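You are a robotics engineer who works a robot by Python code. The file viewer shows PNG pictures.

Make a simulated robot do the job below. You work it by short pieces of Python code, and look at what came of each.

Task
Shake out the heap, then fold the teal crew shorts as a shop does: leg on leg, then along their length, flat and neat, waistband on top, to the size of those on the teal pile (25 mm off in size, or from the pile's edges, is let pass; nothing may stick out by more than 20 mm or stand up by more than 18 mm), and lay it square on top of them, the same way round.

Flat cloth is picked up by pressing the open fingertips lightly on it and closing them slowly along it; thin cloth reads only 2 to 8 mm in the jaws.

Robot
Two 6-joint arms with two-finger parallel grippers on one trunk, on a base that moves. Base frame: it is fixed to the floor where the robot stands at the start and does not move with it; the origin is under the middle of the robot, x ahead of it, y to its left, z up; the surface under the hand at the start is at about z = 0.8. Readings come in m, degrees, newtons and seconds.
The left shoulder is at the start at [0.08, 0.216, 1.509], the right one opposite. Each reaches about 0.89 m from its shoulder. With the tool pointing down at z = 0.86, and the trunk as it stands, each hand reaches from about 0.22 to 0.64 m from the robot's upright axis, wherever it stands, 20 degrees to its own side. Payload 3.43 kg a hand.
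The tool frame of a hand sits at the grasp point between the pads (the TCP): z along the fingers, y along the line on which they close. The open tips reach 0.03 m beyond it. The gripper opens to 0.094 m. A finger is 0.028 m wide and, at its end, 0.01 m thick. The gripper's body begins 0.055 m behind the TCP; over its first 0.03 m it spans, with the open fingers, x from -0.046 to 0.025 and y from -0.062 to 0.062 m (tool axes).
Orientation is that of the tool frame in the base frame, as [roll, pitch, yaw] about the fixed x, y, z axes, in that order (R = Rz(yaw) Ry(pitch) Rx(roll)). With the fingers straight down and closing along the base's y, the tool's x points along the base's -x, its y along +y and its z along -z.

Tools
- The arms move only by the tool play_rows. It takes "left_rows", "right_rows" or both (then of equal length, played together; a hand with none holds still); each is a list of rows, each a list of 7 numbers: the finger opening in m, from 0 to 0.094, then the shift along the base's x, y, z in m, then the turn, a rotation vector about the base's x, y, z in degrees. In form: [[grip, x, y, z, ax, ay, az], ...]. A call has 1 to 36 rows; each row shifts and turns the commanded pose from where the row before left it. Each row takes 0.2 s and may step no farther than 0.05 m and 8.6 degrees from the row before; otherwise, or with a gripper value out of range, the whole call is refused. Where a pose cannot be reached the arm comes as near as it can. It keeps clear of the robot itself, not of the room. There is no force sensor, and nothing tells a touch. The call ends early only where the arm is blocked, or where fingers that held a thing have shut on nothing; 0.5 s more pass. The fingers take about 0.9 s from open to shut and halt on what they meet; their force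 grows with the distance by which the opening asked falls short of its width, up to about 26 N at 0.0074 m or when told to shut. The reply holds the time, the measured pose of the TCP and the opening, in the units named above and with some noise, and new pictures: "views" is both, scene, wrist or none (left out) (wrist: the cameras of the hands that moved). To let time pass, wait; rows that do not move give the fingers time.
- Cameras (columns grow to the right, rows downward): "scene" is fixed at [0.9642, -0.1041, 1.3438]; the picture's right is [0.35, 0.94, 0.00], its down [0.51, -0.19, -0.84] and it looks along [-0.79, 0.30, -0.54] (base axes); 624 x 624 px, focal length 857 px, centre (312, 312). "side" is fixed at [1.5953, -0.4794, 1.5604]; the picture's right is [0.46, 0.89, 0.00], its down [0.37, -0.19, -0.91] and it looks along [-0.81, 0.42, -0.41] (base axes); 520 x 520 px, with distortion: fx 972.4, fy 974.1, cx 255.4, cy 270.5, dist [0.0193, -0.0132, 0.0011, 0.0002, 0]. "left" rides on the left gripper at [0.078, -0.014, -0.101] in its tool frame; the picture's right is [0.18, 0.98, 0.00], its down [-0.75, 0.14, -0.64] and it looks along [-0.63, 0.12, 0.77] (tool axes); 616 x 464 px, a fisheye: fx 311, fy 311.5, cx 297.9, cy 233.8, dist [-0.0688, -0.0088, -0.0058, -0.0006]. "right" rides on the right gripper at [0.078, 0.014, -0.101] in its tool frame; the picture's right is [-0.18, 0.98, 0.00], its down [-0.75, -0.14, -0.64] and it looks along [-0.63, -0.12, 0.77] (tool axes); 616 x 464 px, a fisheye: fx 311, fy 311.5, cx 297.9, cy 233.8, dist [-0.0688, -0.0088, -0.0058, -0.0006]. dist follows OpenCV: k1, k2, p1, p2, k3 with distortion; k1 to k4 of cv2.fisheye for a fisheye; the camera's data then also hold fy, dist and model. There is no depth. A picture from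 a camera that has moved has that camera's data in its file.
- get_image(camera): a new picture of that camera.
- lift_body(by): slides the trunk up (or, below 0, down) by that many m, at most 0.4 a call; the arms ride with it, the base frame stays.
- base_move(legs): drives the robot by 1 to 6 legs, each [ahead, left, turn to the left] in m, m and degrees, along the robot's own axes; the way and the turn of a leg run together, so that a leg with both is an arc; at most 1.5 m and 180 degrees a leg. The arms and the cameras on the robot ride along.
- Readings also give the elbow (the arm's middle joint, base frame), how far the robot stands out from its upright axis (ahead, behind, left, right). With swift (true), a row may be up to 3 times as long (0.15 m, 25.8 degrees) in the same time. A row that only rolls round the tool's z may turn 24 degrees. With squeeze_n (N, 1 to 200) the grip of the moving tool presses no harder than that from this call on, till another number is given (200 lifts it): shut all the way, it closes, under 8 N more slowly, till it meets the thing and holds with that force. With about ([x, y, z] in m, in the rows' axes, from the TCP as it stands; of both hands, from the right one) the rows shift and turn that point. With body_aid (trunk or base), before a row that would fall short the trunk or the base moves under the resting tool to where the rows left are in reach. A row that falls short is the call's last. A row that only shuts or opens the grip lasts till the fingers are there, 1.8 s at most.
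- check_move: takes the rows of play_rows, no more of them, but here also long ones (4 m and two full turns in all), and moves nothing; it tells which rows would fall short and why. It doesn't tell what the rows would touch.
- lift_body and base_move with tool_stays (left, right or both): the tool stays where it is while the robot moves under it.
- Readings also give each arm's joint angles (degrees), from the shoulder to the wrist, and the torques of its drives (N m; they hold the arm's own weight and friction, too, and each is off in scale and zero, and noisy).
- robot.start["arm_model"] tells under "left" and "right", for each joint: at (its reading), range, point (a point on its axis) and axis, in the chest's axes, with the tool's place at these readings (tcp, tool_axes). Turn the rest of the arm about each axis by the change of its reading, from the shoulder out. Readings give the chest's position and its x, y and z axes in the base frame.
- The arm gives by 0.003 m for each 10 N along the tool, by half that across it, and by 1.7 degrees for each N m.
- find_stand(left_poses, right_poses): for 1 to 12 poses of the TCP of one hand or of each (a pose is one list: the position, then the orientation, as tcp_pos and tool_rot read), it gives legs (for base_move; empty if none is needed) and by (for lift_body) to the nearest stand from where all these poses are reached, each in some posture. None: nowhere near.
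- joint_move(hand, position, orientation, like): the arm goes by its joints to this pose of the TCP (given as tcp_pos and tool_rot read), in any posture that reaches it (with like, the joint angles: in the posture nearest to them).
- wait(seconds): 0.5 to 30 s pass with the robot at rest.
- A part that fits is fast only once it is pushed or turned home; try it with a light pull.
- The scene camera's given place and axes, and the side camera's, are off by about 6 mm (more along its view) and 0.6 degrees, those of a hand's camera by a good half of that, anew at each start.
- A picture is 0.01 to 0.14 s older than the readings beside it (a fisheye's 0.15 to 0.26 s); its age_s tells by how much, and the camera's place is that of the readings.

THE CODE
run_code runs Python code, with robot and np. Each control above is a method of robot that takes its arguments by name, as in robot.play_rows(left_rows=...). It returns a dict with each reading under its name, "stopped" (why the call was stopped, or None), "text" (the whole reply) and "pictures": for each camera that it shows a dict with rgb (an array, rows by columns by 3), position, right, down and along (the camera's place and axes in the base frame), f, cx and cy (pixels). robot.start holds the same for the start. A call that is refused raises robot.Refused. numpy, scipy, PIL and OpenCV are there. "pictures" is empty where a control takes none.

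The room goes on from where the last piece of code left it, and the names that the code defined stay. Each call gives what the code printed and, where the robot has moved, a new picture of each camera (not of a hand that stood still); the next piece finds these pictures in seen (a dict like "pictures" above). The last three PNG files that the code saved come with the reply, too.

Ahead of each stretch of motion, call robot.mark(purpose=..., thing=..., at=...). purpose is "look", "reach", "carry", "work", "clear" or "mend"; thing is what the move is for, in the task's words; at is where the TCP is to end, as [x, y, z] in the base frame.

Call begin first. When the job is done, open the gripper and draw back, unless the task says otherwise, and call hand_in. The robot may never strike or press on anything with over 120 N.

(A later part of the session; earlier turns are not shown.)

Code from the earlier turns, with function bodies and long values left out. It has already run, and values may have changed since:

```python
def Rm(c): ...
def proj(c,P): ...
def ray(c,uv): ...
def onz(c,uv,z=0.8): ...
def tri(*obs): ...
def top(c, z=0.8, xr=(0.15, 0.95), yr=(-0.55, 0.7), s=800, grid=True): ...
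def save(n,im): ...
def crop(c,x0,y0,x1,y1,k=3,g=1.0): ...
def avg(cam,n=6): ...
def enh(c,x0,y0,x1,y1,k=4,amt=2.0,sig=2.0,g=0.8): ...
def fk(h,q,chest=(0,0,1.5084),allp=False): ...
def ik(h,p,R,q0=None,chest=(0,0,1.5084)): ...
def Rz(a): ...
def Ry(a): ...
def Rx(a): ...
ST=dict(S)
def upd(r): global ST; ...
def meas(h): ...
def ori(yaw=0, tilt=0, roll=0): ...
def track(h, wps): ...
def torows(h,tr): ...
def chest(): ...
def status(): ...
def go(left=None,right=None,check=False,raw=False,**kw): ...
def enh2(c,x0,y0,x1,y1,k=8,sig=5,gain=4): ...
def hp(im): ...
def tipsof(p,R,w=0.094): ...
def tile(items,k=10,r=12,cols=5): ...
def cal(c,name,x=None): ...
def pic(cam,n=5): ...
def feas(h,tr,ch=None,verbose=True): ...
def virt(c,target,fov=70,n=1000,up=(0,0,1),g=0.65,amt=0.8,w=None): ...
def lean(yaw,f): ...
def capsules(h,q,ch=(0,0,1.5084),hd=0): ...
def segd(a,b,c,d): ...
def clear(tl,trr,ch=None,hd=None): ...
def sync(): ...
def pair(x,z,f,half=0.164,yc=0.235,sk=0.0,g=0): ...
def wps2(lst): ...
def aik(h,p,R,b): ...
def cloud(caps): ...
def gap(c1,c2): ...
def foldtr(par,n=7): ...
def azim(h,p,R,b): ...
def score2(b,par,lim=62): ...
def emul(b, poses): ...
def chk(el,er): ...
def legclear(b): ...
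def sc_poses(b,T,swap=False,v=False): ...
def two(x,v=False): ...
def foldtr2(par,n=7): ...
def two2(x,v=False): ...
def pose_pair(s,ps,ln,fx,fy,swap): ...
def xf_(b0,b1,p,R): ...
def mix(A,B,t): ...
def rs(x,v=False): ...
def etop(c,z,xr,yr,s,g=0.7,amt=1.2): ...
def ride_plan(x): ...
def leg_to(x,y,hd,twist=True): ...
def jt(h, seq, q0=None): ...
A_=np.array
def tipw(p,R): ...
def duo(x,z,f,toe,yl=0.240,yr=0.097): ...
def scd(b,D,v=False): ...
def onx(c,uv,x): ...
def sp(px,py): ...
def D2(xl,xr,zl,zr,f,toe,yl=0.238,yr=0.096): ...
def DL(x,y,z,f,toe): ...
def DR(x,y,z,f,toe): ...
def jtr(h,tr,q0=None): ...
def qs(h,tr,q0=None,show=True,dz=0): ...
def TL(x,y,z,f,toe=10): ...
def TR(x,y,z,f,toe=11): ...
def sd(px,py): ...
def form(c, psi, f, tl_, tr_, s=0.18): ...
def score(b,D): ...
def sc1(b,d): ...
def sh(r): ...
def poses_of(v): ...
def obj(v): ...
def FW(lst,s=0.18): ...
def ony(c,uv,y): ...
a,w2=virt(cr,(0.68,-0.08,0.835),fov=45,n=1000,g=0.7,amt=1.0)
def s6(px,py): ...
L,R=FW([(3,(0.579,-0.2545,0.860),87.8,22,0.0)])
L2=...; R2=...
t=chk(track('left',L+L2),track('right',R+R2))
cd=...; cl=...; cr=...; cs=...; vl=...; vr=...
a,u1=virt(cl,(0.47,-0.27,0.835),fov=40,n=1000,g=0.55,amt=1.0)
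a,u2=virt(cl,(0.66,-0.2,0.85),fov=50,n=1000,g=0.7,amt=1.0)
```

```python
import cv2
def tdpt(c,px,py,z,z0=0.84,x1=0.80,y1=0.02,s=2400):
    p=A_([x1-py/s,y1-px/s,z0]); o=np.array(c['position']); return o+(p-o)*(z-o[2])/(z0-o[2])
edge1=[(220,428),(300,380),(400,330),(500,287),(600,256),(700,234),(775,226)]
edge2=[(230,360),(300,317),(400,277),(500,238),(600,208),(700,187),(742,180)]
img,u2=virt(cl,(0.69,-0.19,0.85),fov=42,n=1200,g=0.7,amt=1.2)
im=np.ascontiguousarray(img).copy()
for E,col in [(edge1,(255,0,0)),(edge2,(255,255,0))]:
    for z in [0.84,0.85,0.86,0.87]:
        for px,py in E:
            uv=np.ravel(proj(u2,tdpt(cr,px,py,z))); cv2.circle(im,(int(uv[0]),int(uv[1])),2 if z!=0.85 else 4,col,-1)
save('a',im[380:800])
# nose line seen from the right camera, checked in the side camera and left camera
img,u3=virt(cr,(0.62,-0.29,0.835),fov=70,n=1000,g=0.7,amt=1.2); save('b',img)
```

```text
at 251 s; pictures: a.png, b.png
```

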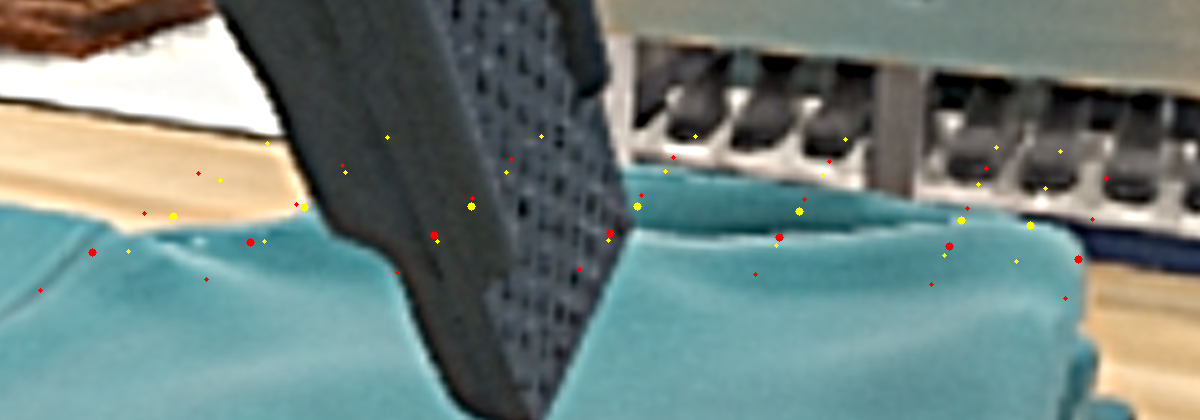

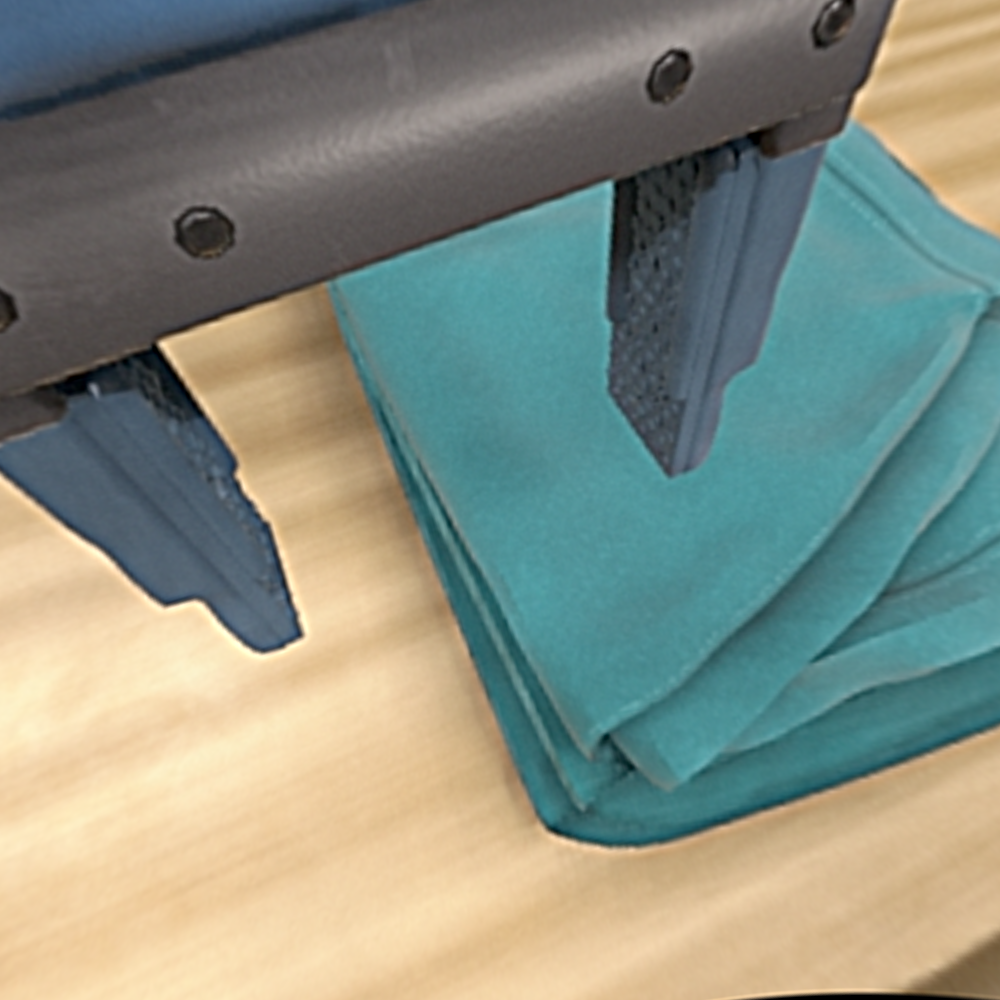

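```python
print('crotch corner',onz(u1,(405,551),0.824),'hem inner?',onz(u1,(20,397),0.824))
for z in (0.832,0.84): print('nose near',z,onz(u1,(703,490),z),onz(u1,(670,535),z-0.008))
print('pile near',onz(u1,(0,492),0.821),onz(u1,(300,595),0.821),onz(u1,(628,697),0.821))
# waist part's fold edge: left camera against side/scene silhouettes
for uv in [(0,372),(250,420),(480,470),(640,465)]:
    print(uv,[np.round(onz(u1,uv,z),3).tolist() for z in (0.835,0.845)])
save('a',etop(cs,0.845,(0.38,0.66),(-0.22,0.06),3000))
save('b',etop(cd,0.845,(0.38,0.78),(-0.36,0.04),2400))
save('c',etop(cl,0.84,(0.40,0.80),(-0.38,0.02),2400))
```

```text
crotch corner [ 0.46312062 -0.25680844  0.824     ] hem inner? [ 0.46753837 -0.18157997  0.824     ]
nose near 0.832 [ 0.48635347 -0.29708876  0.832     ] [ 0.48226637 -0.29389843  0.824     ]
nose near 0.84 [ 0.47951938 -0.2982986   0.84      ] [ 0.47594671 -0.29520156  0.832     ]
pile near [ 0.45026579 -0.18900417  0.821     ] [ 0.45104358 -0.24439237  0.821     ] [ 0.45349003 -0.29731522  0.821     ]
(0, 372) [[0.463, -0.184, 0.835], [0.456, -0.193, 0.845]]
(250, 420) [[0.47, -0.227, 0.835], [0.462, -0.233, 0.845]]
(480, 470) [[0.474, -0.265, 0.835], [0.466, -0.268, 0.845]]
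(640, 465) [[0.485, -0.287, 0.835], [0.476, -0.289, 0.845]]
at 251 s; pictures: a.png, b.png, c.png
```

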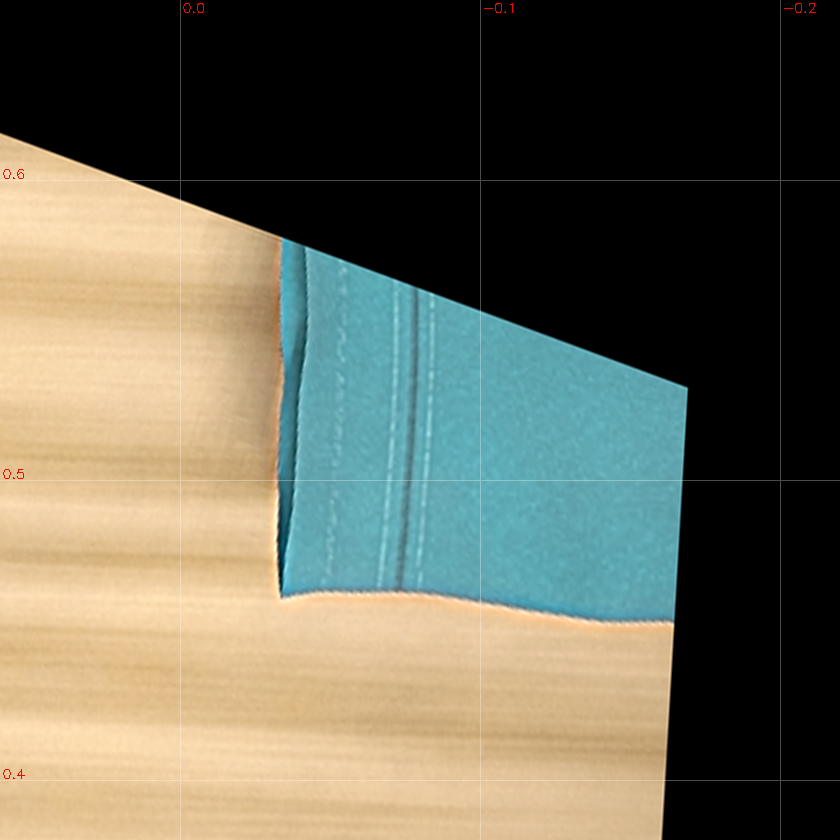

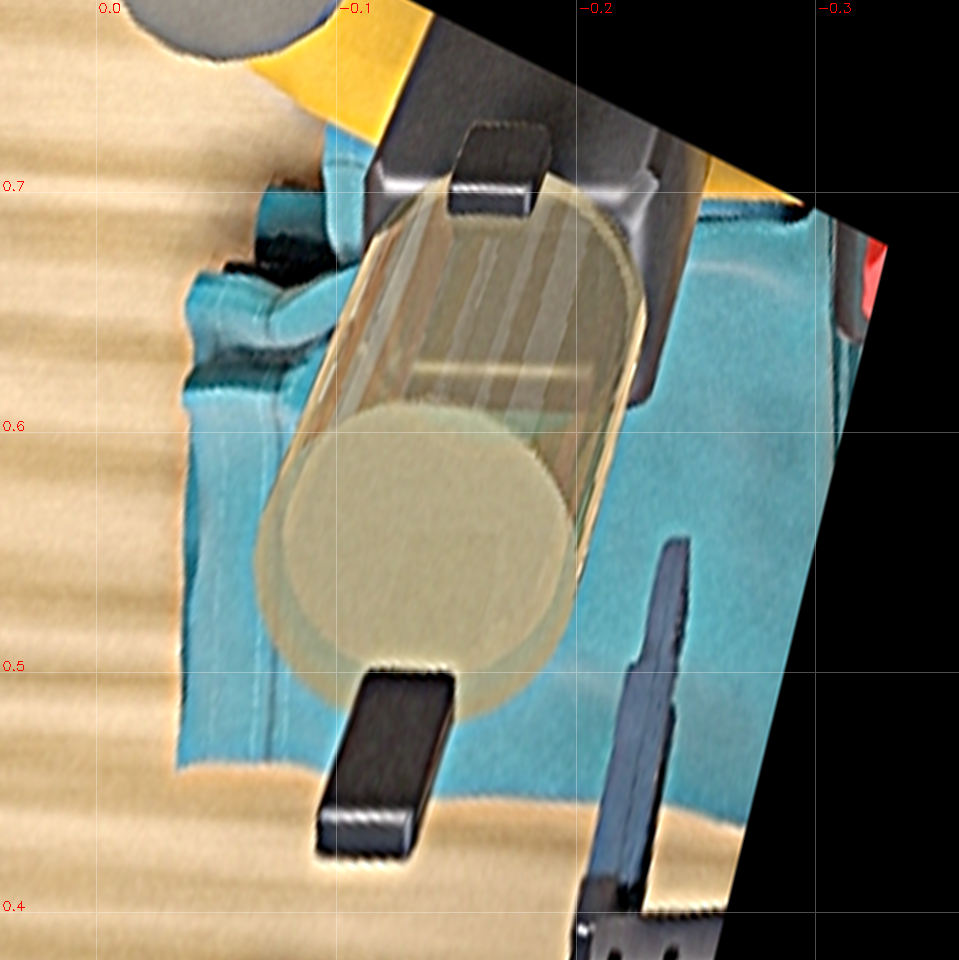

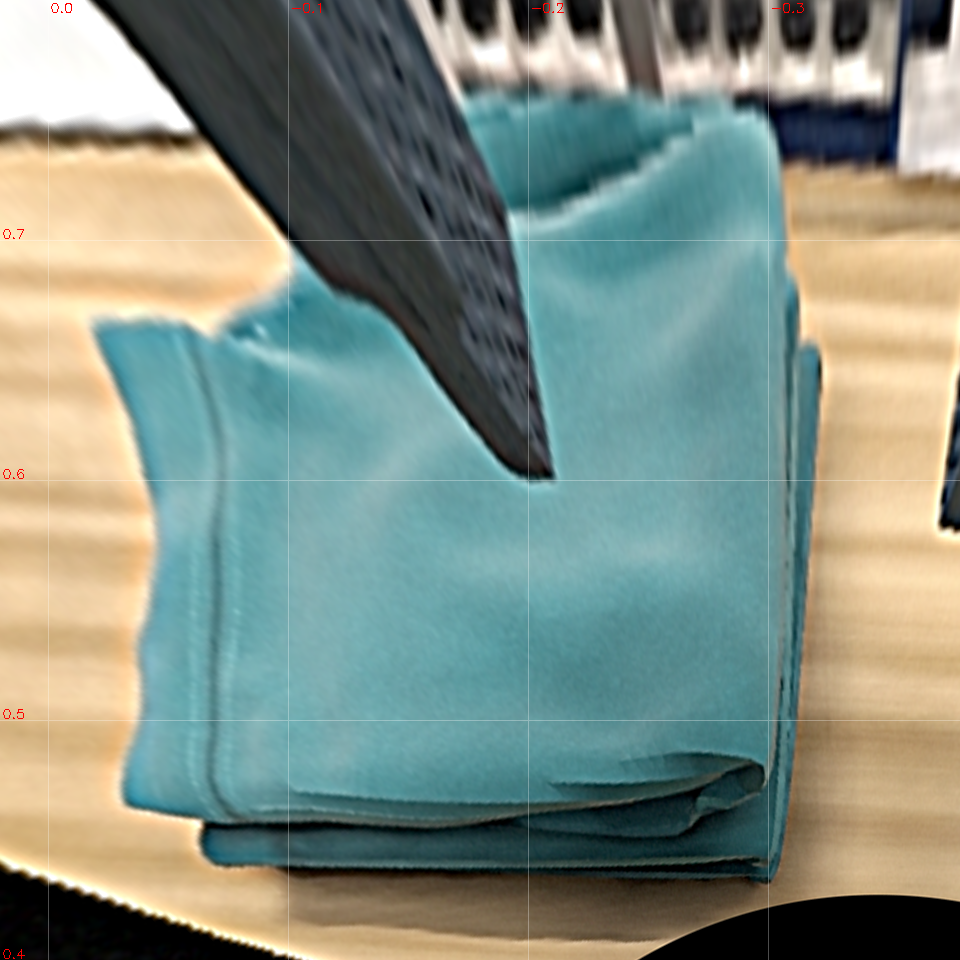

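```python
side_before=cd
sync()
def PL(x,y,z,psi,f,toe=0):
    R=Rz(psi)@duo(0.2,0.9,f,toe)[0][1]; return A_([x,y,z]),R
L=[(5,*PL(0.39,-0.235,0.985,55,18,24),0.08),(5,*PL(0.30,-0.15,0.985,20,45,12),0.08),(5,*PL(0.215,-0.10,0.955,-10,68,0),0.08)]
tl=track('left',L); a=qs('left',tl)
print(go(left=L,check=True))
trr=[(*meas('right')[:2],0.08)]*len(tl); print(clear(tl,trr))
p,R_=tl[-1][:2]; print('cam',p+R_@A_([0.078,-0.014,-0.101])-[0,0,0.125])
```

```text
[ 0.452 -0.295  0.959] [-46  22   0  88  -9 -80   4] 0.0
[ 0.437 -0.281  0.969] [-44  20   0  93  -8 -83  -5] 0.0
[ 0.422 -0.266  0.977] [-43  17   0  98  -7 -86 -14] 0.0
[ 0.406 -0.251  0.983] [-41  15   0 103  -5 -88 -23] 0.0
[ 0.39  -0.235  0.985] [-39  13   0 107  -4 -90 -31] 0.0
[ 0.373 -0.218  0.985] [-38   9   0 112  -5 -88 -40] 0.0
[ 0.355 -0.2    0.985] [-36   4   0 116  -5 -84 -49] 0.0
[ 0.336 -0.181  0.985] [-34  -1   0 120  -5 -80 -58] 0.0
[ 0.318 -0.164  0.985] [-31  -6   0 124  -3 -75 -68] 0.0
[ 0.3   -0.15   0.985] [-28 -11   0 127   0 -70 -78] 0.0
[ 0.283 -0.138  0.983] [-23 -16   0 128   6 -62 -88] 0.0
[ 0.265 -0.126  0.979] [ -17  -20    0  129   16  -55 -101] 0.0
[ 0.248 -0.116  0.972] [ -10  -24    0  128   28  -50 -117] 0.0
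[ 0.232 -0.107  0.964] [  -3  -27    0  125   43  -49 -137] 0.0
[ 0.215 -0.1    0.955] [   5  -28    0  122   58  -52 -156] 0.0
left rows 15 max step 0.026 turn 8.1
every row is in reach
None
[0.04 0.05 0.07 0.09 0.11 0.13 0.15 0.17 0.2  0.22 0.24 0.26 0.28 0.3
 0.32]
cam [ 0.13115686 -0.00601292  0.85485469]
at 251 s; pictures: scene, side
```

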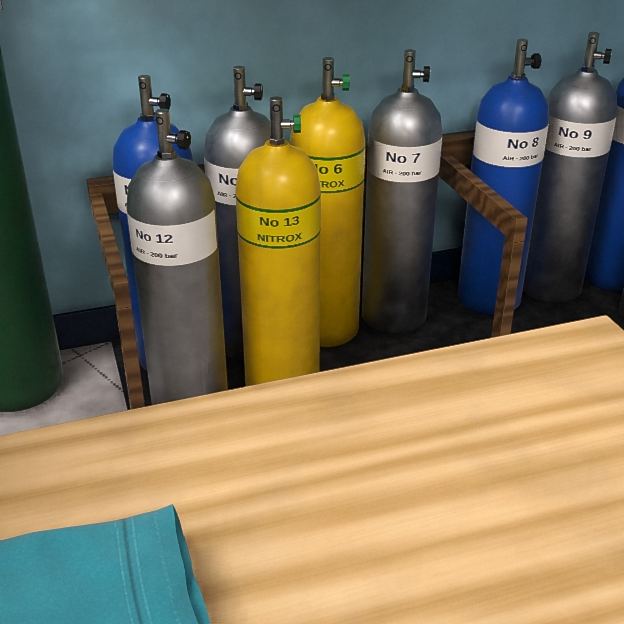

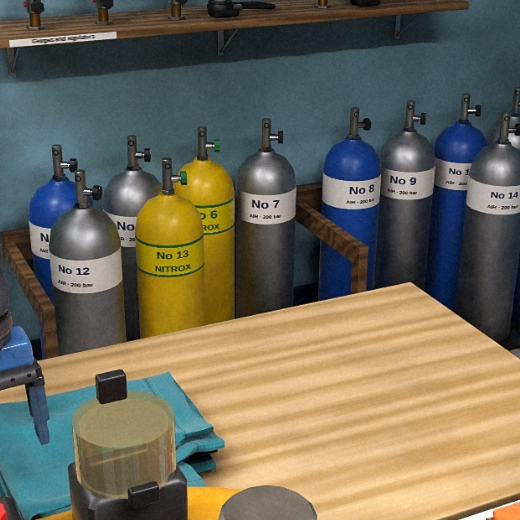

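```python
Rp=Rz(-12)@lean(0,68)
L=[(5,A_([0.42,-0.235,0.99]),mix((A_([0,0,0.]),meas('left')[1]),(A_([0,0,0.]),Rp),0.45)[1],0.08),(6,A_([0.365,-0.13,1.02]),Rp,0.08)]
tl=track('left',L); a=qs('left',tl)
Rv=ori(90,0)
R=[(4,A_([0.655,-0.32,0.975]),mix((A_([0,0,0.]),meas('right')[1]),(A_([0,0,0.]),Rv),0.3)[1],0.08),(9,A_([0.60,-0.305,0.975]),Rv,0.06)]
tr=track('right',R); a=qs('right',tr)
print(clear(tl,tr))
print(go(left=L,right=R,check=True))
p,R_=tl[-1][:2]; print('cam',p+R_@A_([0.078,-0.014,-0.101])-[0,0,0.125]); print(Rv)
```

```text
[ 0.457 -0.295  0.958] [-46  21   0  89  -9 -75  11] 0.0
[ 0.448 -0.281  0.967] [-44  17   0  94  -8 -74   8] 0.0
[ 0.438 -0.266  0.976] [-42  14   0  99  -6 -72   6] 0.0
[ 0.429 -0.251  0.983] [-40  11   0 103  -4 -69   3] 0.0
[ 0.42  -0.235  0.99 ] [-38   8   0 107  -1 -67   0] 0.0
[ 0.411 -0.219  0.996] [-35   5   0 110   2 -63  -4] 0.0
[ 0.402 -0.202  1.002] [-32   2   0 112   7 -60  -8] 0.0
[ 0.392 -0.185  1.007] [-28   0   0 114  12 -57 -13] 0.0
[ 0.383 -0.167  1.012] [-24  -3   0 116  18 -54 -19] 0.0
[ 0.374 -0.149  1.016] [-20  -4   0 117  25 -52 -26] 0.0
[ 0.365 -0.13   1.02 ] [-15  -6   0 117  34 -51 -34] 0.0
[ 0.659 -0.318  0.961] [   9   41    0   61    1  -97 -149] 0.0
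[ 0.658 -0.319  0.968] [   9   41    0   62    0  -99 -143] 0.0
[ 0.657 -0.32   0.973] [   9   41    0   63    0 -100 -136] 0.0
[ 0.655 -0.32   0.975] [   9   41    0   63    0 -101 -129] 0.0
[ 0.653 -0.32   0.975] [   9   41    0   64    0 -101 -122] 0.0
[ 0.649 -0.319  0.975] [   8   41    0   64    0 -102 -115] 0.0
[ 0.645 -0.318  0.975] [   8   40    0   65   -1 -103 -108] 0.0
[ 0.639 -0.317  0.975] [   8   40    0   66   -1 -104 -101] 0.0
[ 0.633 -0.316  0.975] [   7   39    0   67   -1 -105  -94] 0.0
[ 0.626 -0.314  0.975] [   7   38    0   69   -1 -106  -87] 0.0
[ 0.618 -0.311  0.975] [   6   37    0   70    0 -107  -79] 0.0
[ 0.609 -0.308  0.975] [   6   36    0   72    0 -108  -72] 0.0
[ 0.6   -0.305  0.975] [   5   35    0   74    0 -109  -64] 0.0
[0.04 0.06 0.07 0.08 0.1  0.11 0.13 0.15 0.16 0.18 0.2  0.2  0.19]
left rows 13 max step 0.021 turn 3.5
right rows 13 max step 0.010 turn 6.8
every row is in reach
None
cam [ 0.24190925 -0.11814902  0.86051493]
[[-2.22044605e-16 -1.00000000e+00  0.00000000e+00]
 [-1.00000000e+00  2.22044605e-16  0.00000000e+00]
 [ 0.00000000e+00  0.00000000e+00 -1.00000000e+00]]
at 251 s; pictures: scene, side
```

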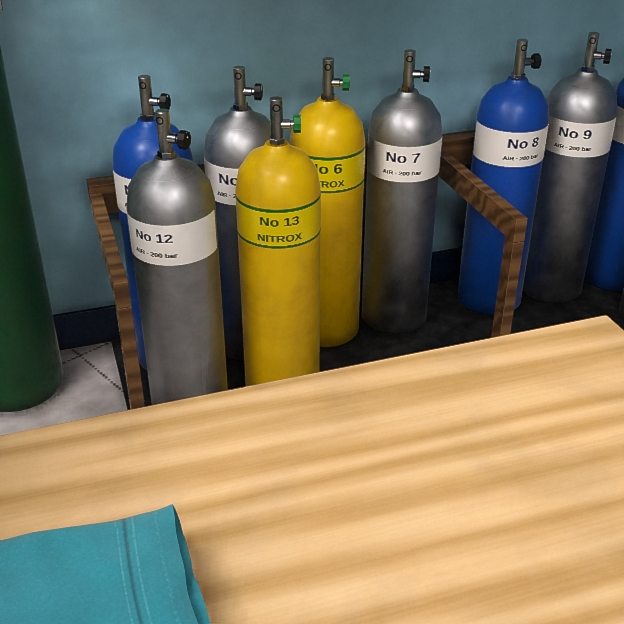

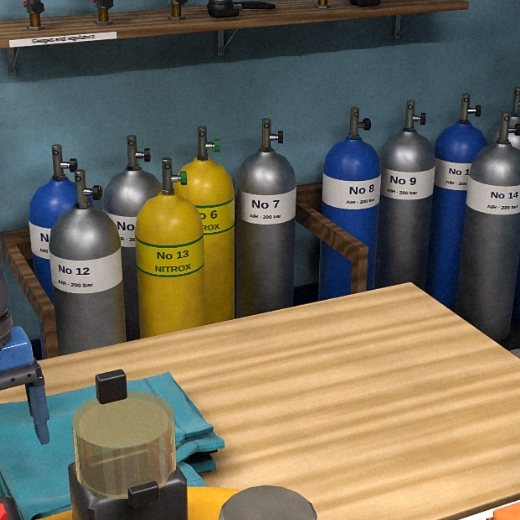

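```python
L=[(6,A_([0.41,-0.225,0.95]),mix((A_([0,0,0.]),meas('left')[1]),(A_([0,0,0.]),Rp),0.5)[1],0.08),(7,A_([0.365,-0.13,0.895]),Rp,0.094)]
tl=track('left',L); print(feas('left',tl))
R=[(5,A_([0.65,-0.32,0.955]),mix((A_([0,0,0.]),meas('right')[1]),(A_([0,0,0.]),Rv),0.38)[1],0.08),(8,A_([0.56,-0.295,0.925]),Rv,0.06)]
tr=track('right',R); print(feas('right',tr)); print(clear(tl,tr))
t=chk(tl,tr); print(t)
if 'every row' in t:
    robot.mark(purpose='reach',thing='fold of the teal crew shorts, to press it flat',at=[0.515,-0.285,0.865])
    go(left=L,right=R)
    cl=pic('left',5); cr=pic('right',4); cs=pic('scene',4); cd=pic('side',4)
    a,g1=virt(cl,(0.55,-0.19,cl['position'][2]),fov=75,n=1400,g=0.6,amt=1.0); save('a',a[520:950])
    a,g2=virt(cr,(0.58,-0.22,0.84),fov=100,n=1000,g=0.6,amt=1.0); save('b',a)
    print(cl['position'],cr['position'])
```

```text
left worst 0.0 min [-46.  -7.   0.  88.  -9. -74. -57.] max [-15.  20.   0. 105.  51. -34.  11.] maxstep [ 3.  4.  0.  4. 12.  4. 13.]
3.017532140490845e-11
right worst 0.0 min [   2.   28.    0.   60.   -1. -105. -149.] max [  9.  41.   0.  77.   1. -96. -61.] maxstep [1. 2. 0. 2. 0. 1. 8.]
4.742130962015293e-13
[0.04 0.07 0.09 0.1  0.11 0.13 0.14 0.15 0.17 0.18 0.18 0.18 0.18]
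every row is in reach
left pos [ 0.3652 -0.1293  0.896 ] rot [179.7, 68.1, 167.8] grip 0.0939 err mm [0.2 0.7 1. ] q [-15.1, -6.9, 0.0, 95.2, 50.9, -33.6, -56.8]
right pos [ 0.5598 -0.2945  0.9255] rot [-179.9, -0.1, -89.9] grip 0.0593 err mm [-0.2  0.5  0.5] q [2.2, 28.5, 0.0, 76.8, -0.1, -105.3, -61.5]
t 254.5 chest [-0.0774, -0.3996, 1.3832] base [-0.0804, -0.3981, 30.8]
[ 0.24357668 -0.11848407  0.86320676] [ 0.54172452 -0.37459362  1.02365648]
at 255 s; pictures: scene, right, left, side, a.png, b.png
```

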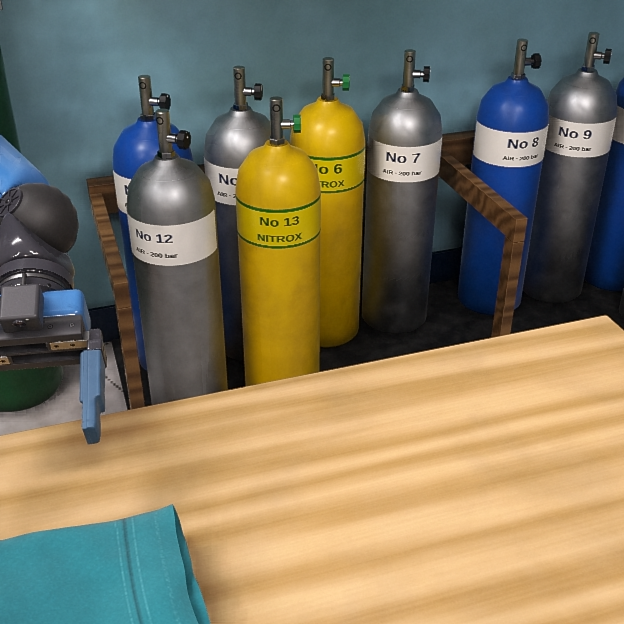

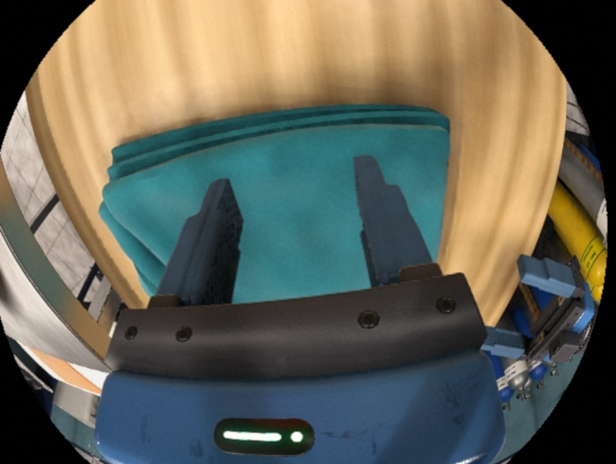

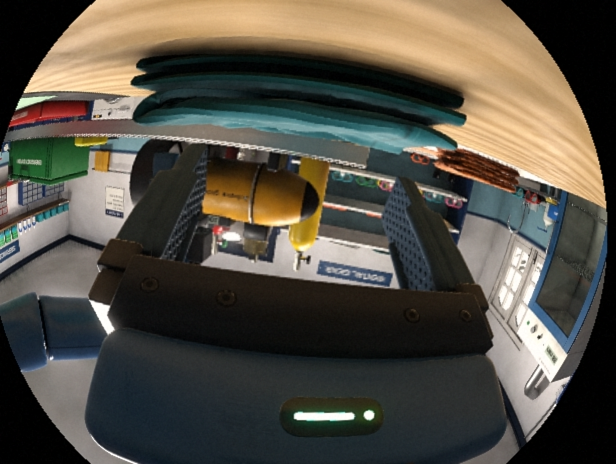

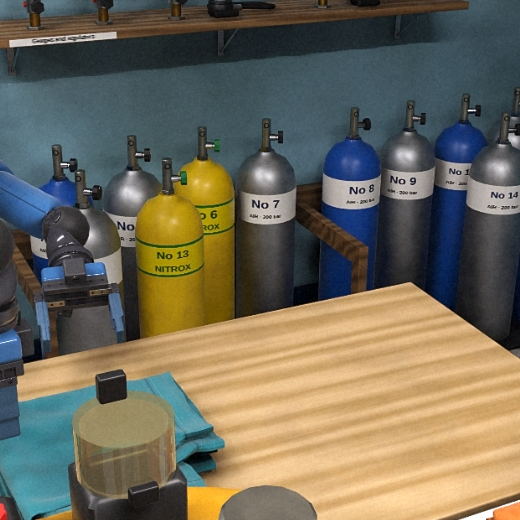

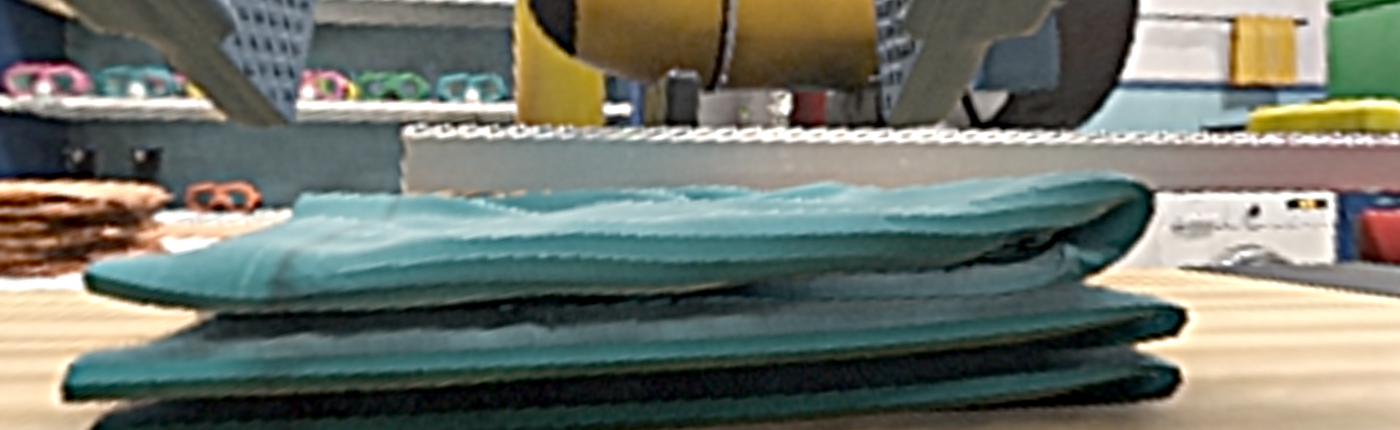

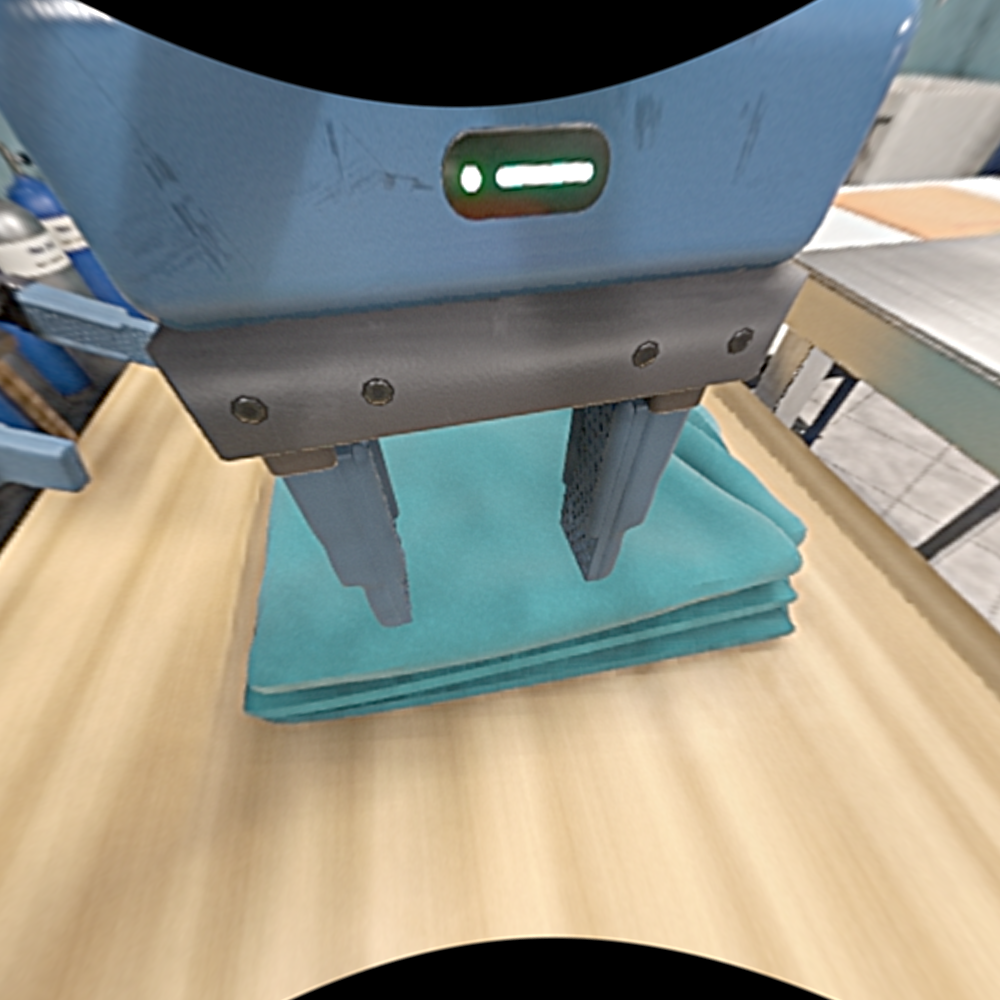

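```python
def prof(c,name='a',fov=75,n=1400,tgt=(0.55,-0.19)):
    a,g=virt(c,(tgt[0],tgt[1],c['position'][2]),fov=fov,n=n,g=0.55,amt=0.8); im=np.ascontiguousarray(a).copy()
    for z in (0.83,0.84,0.85,0.86,0.87):
        for y in np.arange(-0.03,-0.32,-0.02):
            uv=np.ravel(proj(g,A_([0.47,y,z]))); cv2.circle(im,(int(uv[0]),int(uv[1])),2,(255,0,0) if z!=0.85 else (255,255,0),-1)
    save(name,im[n//2-130:n//2+250]); return g
g1=prof(cl)
print('nose near',tri((g1,(1152,520+205)),(g2,(250,690))))
print('pile nose near',tri((g1,(1186,520+320)),(g2,(245,708))))
save('b',etop(cr,0.85,(0.40,0.80),(-0.38,-0.08),2400))
```

```text
nose near (array([ 0.46287743, -0.30184334,  0.85614037]), [0.002021158571268594, 0.0020211585712686083])
pile nose near (array([ 0.44695518, -0.29758536,  0.82652409]), [0.0008746433674670921, 0.0008746433674671282])
at 255 s; pictures: a.png, b.png
```

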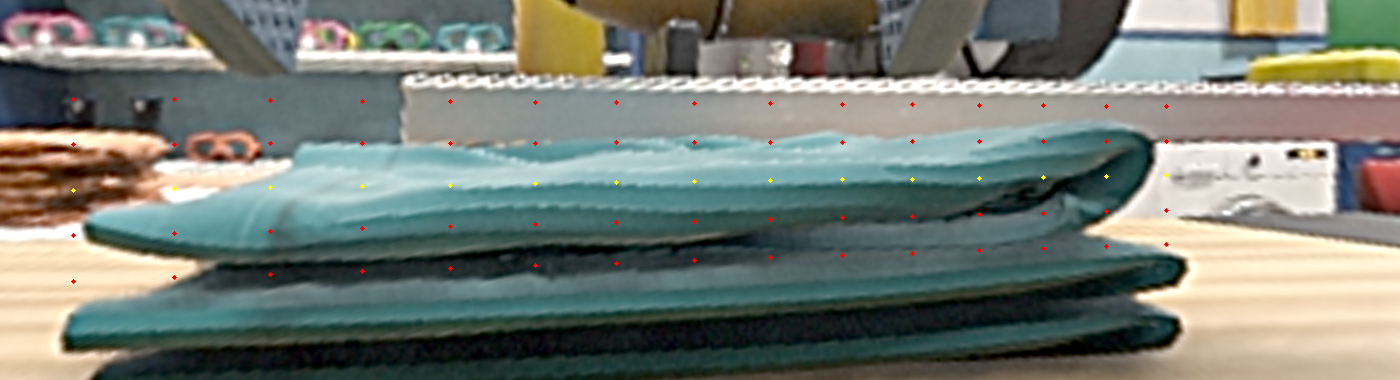

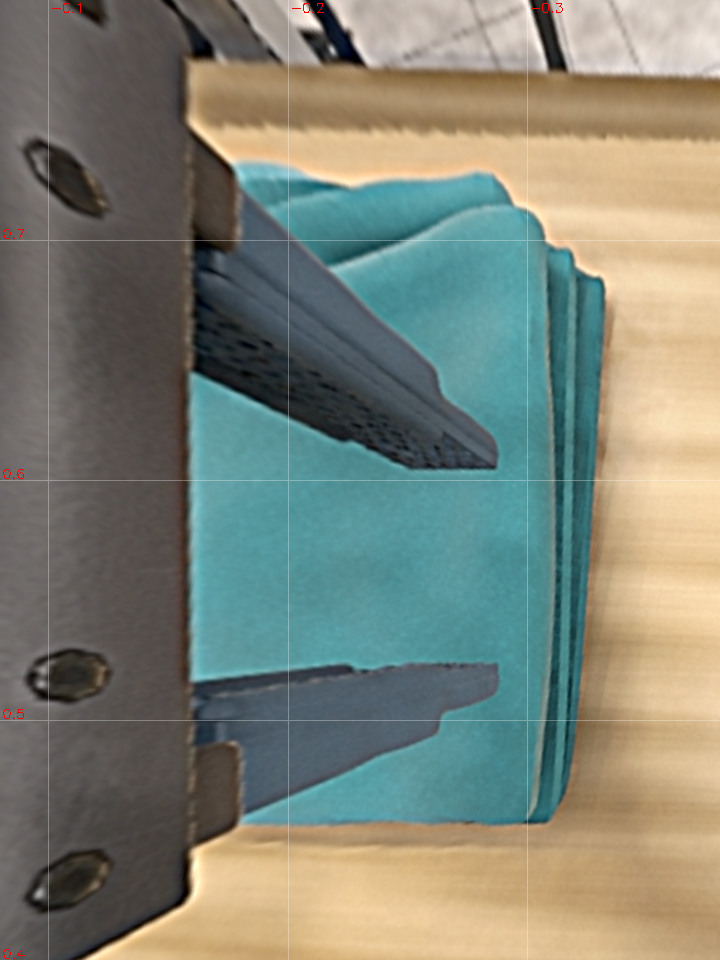

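```python
sync()
robot.mark(purpose='work',thing='press the fold of the teal crew shorts flat',at=[0.513,-0.288,0.871])
R=[(3,A_([0.513,-0.289,0.902]),Rv,0.06),(4,A_([0.513,-0.289,0.871]),Rv,0.06),(2,A_([0.513,-0.289,0.871]),Rv,0.06)]
t=go(right=R)
print(ST['right_joint torques'])
cl=pic('left',4); prof(cl,'a')
go(right=[(3,A_([0.513,-0.289,0.905]),Rv,0.06)])
print(ST['right_joint torques'])
cl=pic('left',5); prof(cl,'b')
```

```text
left pos [ 0.3644 -0.1297  0.8963] rot [179.7, 68.1, 167.7] grip 0.0939 err mm [-0.8 -0.4  0.3] q [-15.2, -6.9, 0.0, 95.1, 50.9, -33.6, -56.9]
right pos [ 0.5129 -0.2892  0.8753] rot [-179.8, 0.0, -89.8] grip 0.0593 err mm [-0.1 -0.2  4.3] q [-1.0, 21.2, 0.0, 79.3, -0.1, -100.4, -58.4]
t 256.4 chest [-0.0787, -0.4002, 1.3832] base [-0.0805, -0.3981, 30.8]
[0.48, 7.54, 0.01, 6.03, 0.22, -0.16, 0.09]
left pos [ 0.3655 -0.1294  0.8959] rot [179.8, 68.0, 167.8] grip 0.0939 err mm [ 0.3 -0.1 -0.1] q [-15.1, -6.9, 0.0, 95.2, 50.8, -33.7, -56.8]
right pos [ 0.5135 -0.2889  0.9049] rot [-180.0, -0.1, -89.9] grip 0.0593 err mm [ 0.5  0.1 -0.1] q [-1.0, 21.7, 0.0, 84.0, -0.1, -105.6, -58.3]
t 257.6 chest [-0.077, -0.3996, 1.3831] base [-0.0805, -0.3981, 30.8]
[0.56, 10.98, 0.29, 9.8, 0.11, -0.46, 0.12]
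at 258 s; pictures: scene, right, side, a.png, b.png
```

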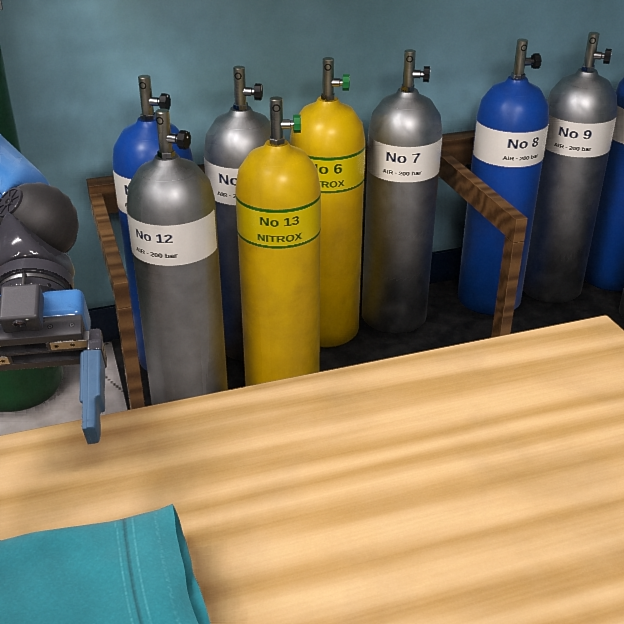

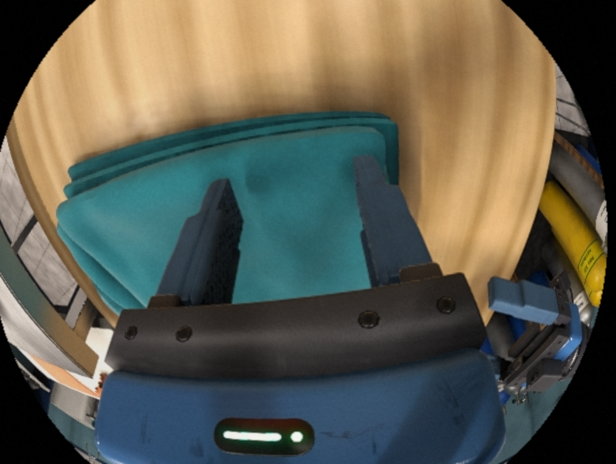

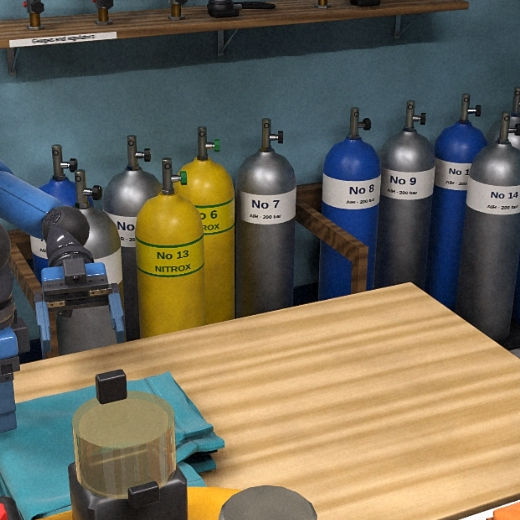

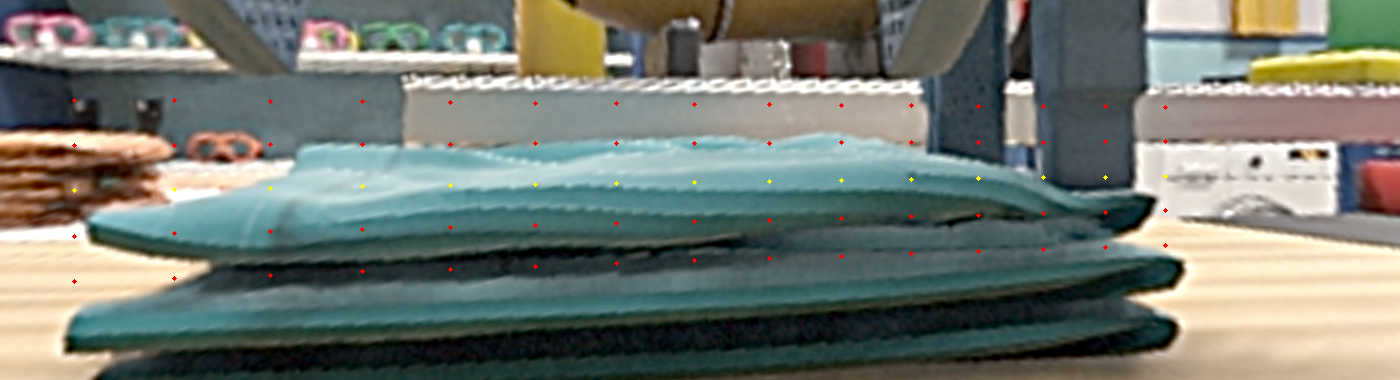

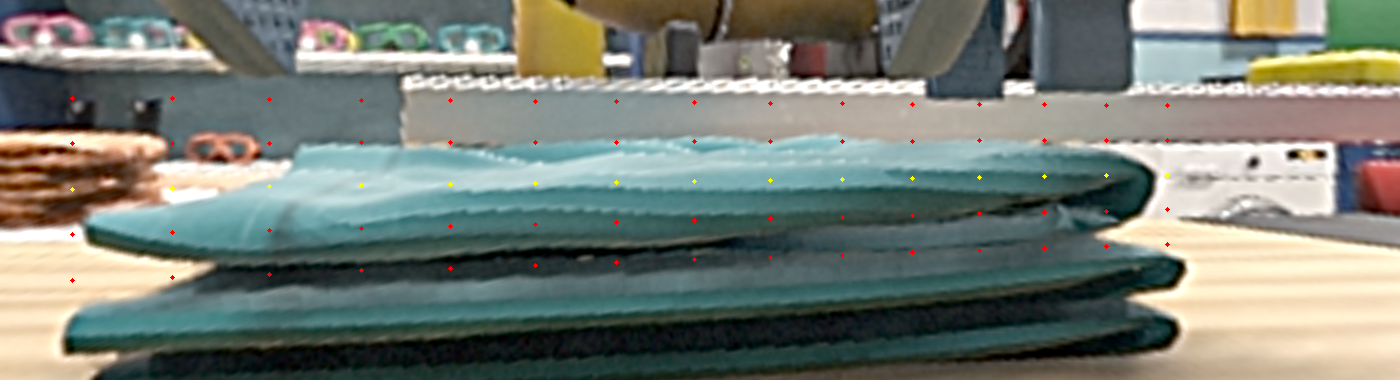

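```python
R=[(5,A_([0.654,-0.289,0.915]),Rv,0.08)]
t=chk(None,track('right',R)) if False else go(right=R,check=True)
bb=[chest()[0],chest()[1],30.8,-0.275]
Rb_=Rz(25)@Ry(-37)@ori(90,0)
def TB(x,y,z,R=Rb_):  # lower edge of the closed fingertips
    n=R[:,1]*np.sign(R[2,1]); return A_([x,y,z])+0.010*n-0.03*R[:,2],R
ps=[(A_([0.654,-0.289,0.915]),Rv),(A_([0.654,-0.289,0.871]),Rv),(A_([0.654,-0.289,0.91]),Rv),TB(0.70,-0.12,0.87),TB(0.70,-0.12,0.828),TB(0.738,-0.13,0.828),TB(0.745,-0.13,0.86)]
for p,R_ in ps: print(np.round(p,3),round(aik('right',p,R_,bb)[0],3))
pl=meas('left')[:2]; print(aik('left',*pl,bb)[0])
print(chk(emul(bb,[pl]*len(ps)),emul(bb,ps)))
```

```text
right rows 5 max step 0.028 turn 0.0
every row is in reach
[ 0.654 -0.289  0.915] -0.0
[ 0.654 -0.289  0.871] 0.018
[ 0.654 -0.289  0.91 ] 0.002
[ 0.691 -0.124  0.9  ] 0.052
[ 0.691 -0.124  0.858] 0.039
[ 0.729 -0.134  0.858] 0.016
[ 0.736 -0.134  0.89 ] 0.02
0.07445395594075223
every row is in reach
at 258 s; pictures: scene, side
```

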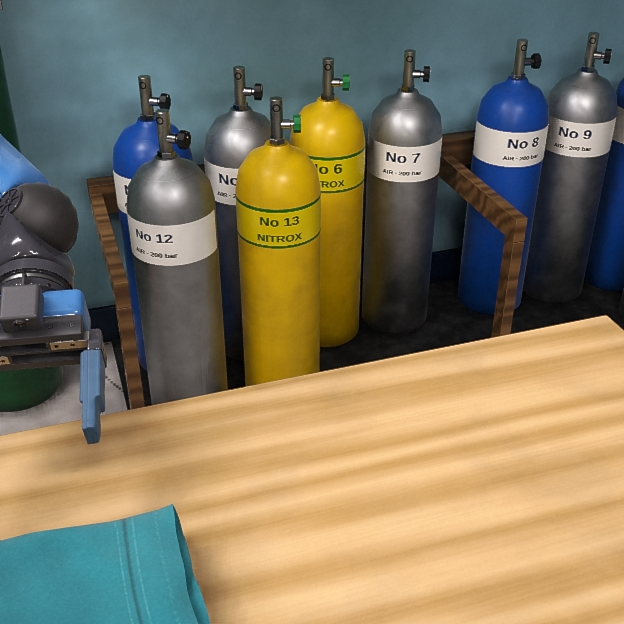

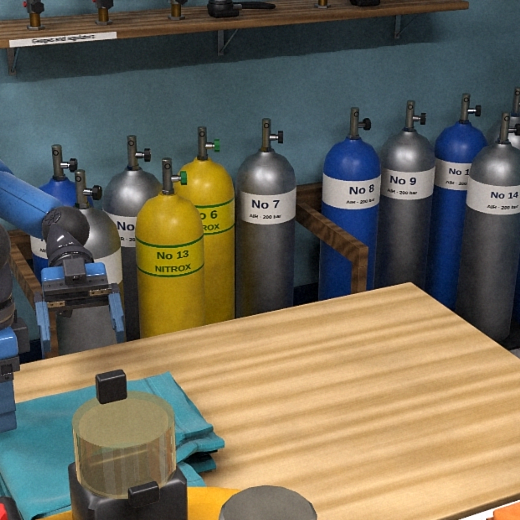

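```python
go(right=[(5,A_([0.654,-0.289,0.908]),Rv,0.08)])
r=robot.lift_body(by=-0.13,tool_stays='both'); upd(r); print(r['stopped']); sync(); status()
go(right=[(4,A_([0.654,-0.289,0.871]),Rv,0.08),(2,A_([0.654,-0.289,0.871]),Rv,0.08)])
cl=pic('left',4); prof(cl,'a')
go(right=[(3,A_([0.656,-0.285,0.908]),Rv,0.08)])
cl=pic('left',5); prof(cl,'b'); cr=pic('right',4)
save('c',etop(cr,0.85,(0.40,0.80),(-0.38,-0.04),2400))
```

```text
left pos [ 0.3657 -0.1294  0.8956] rot [179.8, 68.0, 167.8] grip 0.0939 err mm [ 0.5 -0.1 -0.4] q [-15.2, -6.9, 0.0, 95.2, 50.8, -33.6, -56.8]
right pos [ 0.6549 -0.2895  0.9075] rot [-180.0, -0.1, -89.9] grip 0.0802 err mm [ 0.9 -0.5 -0.5] q [6.1, 47.8, 0.0, 39.1, -0.1, -86.9, -65.3]
t 259.0 chest [-0.0766, -0.3996, 1.3831] base [-0.0804, -0.398, 30.8]
None
left pos [ 0.3655 -0.1292  0.8968] rot [179.8, 68.0, 167.8] grip 0.0939 err mm [0. 0. 0.] q [-15.1, -5.5, 0.0, 117.6, 33.3, -51.6, -33.3]
right pos [ 0.6544 -0.2894  0.9087] rot [-179.9, 0.0, -89.9] grip 0.0802 err mm [0. 0. 0.] q [6.0, 48.7, 0.0, 61.0, -0.1, -109.7, -65.3]
t 261.5 chest [-0.0772, -0.3997, 1.2528] base [-0.0805, -0.3981, 30.8]
left pos [ 0.3649 -0.1296  0.8963] rot [179.7, 68.1, 167.8] grip 0.0939 err mm [-0.6 -0.4 -0.5] q [-15.1, -5.6, 0.0, 117.5, 33.3, -51.5, -33.4]
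right pos [ 0.6535 -0.2894  0.8728] rot [-180.0, -0.1, -89.8] grip 0.0802 err mm [-0.5 -0.4  1.8] q [6.0, 47.3, 0.0, 57.1, -0.1, -104.4, -65.4]
t 262.9 chest [-0.078, -0.4001, 1.2528] base [-0.0804, -0.3981, 30.8]
left pos [ 0.3652 -0.1295  0.8958] rot [179.8, 68.0, 167.8] grip 0.0939 err mm [-0.3 -0.3 -1. ] q [-15.2, -5.6, 0.0, 117.5, 33.3, -51.4, -33.4]
right pos [ 0.6555 -0.2853  0.9068] rot [-179.9, -0.1, -89.9] grip 0.0802 err mm [-0.5 -0.3 -1.2] q [5.7, 49.2, 0.0, 59.7, -0.1, -108.8, -65.0]
t 263.9 chest [-0.0773, -0.3997, 1.2528] base [-0.0805, -0.398, 30.8]
at 264 s; pictures: scene, right, side, a.png, b.png, c.png
```

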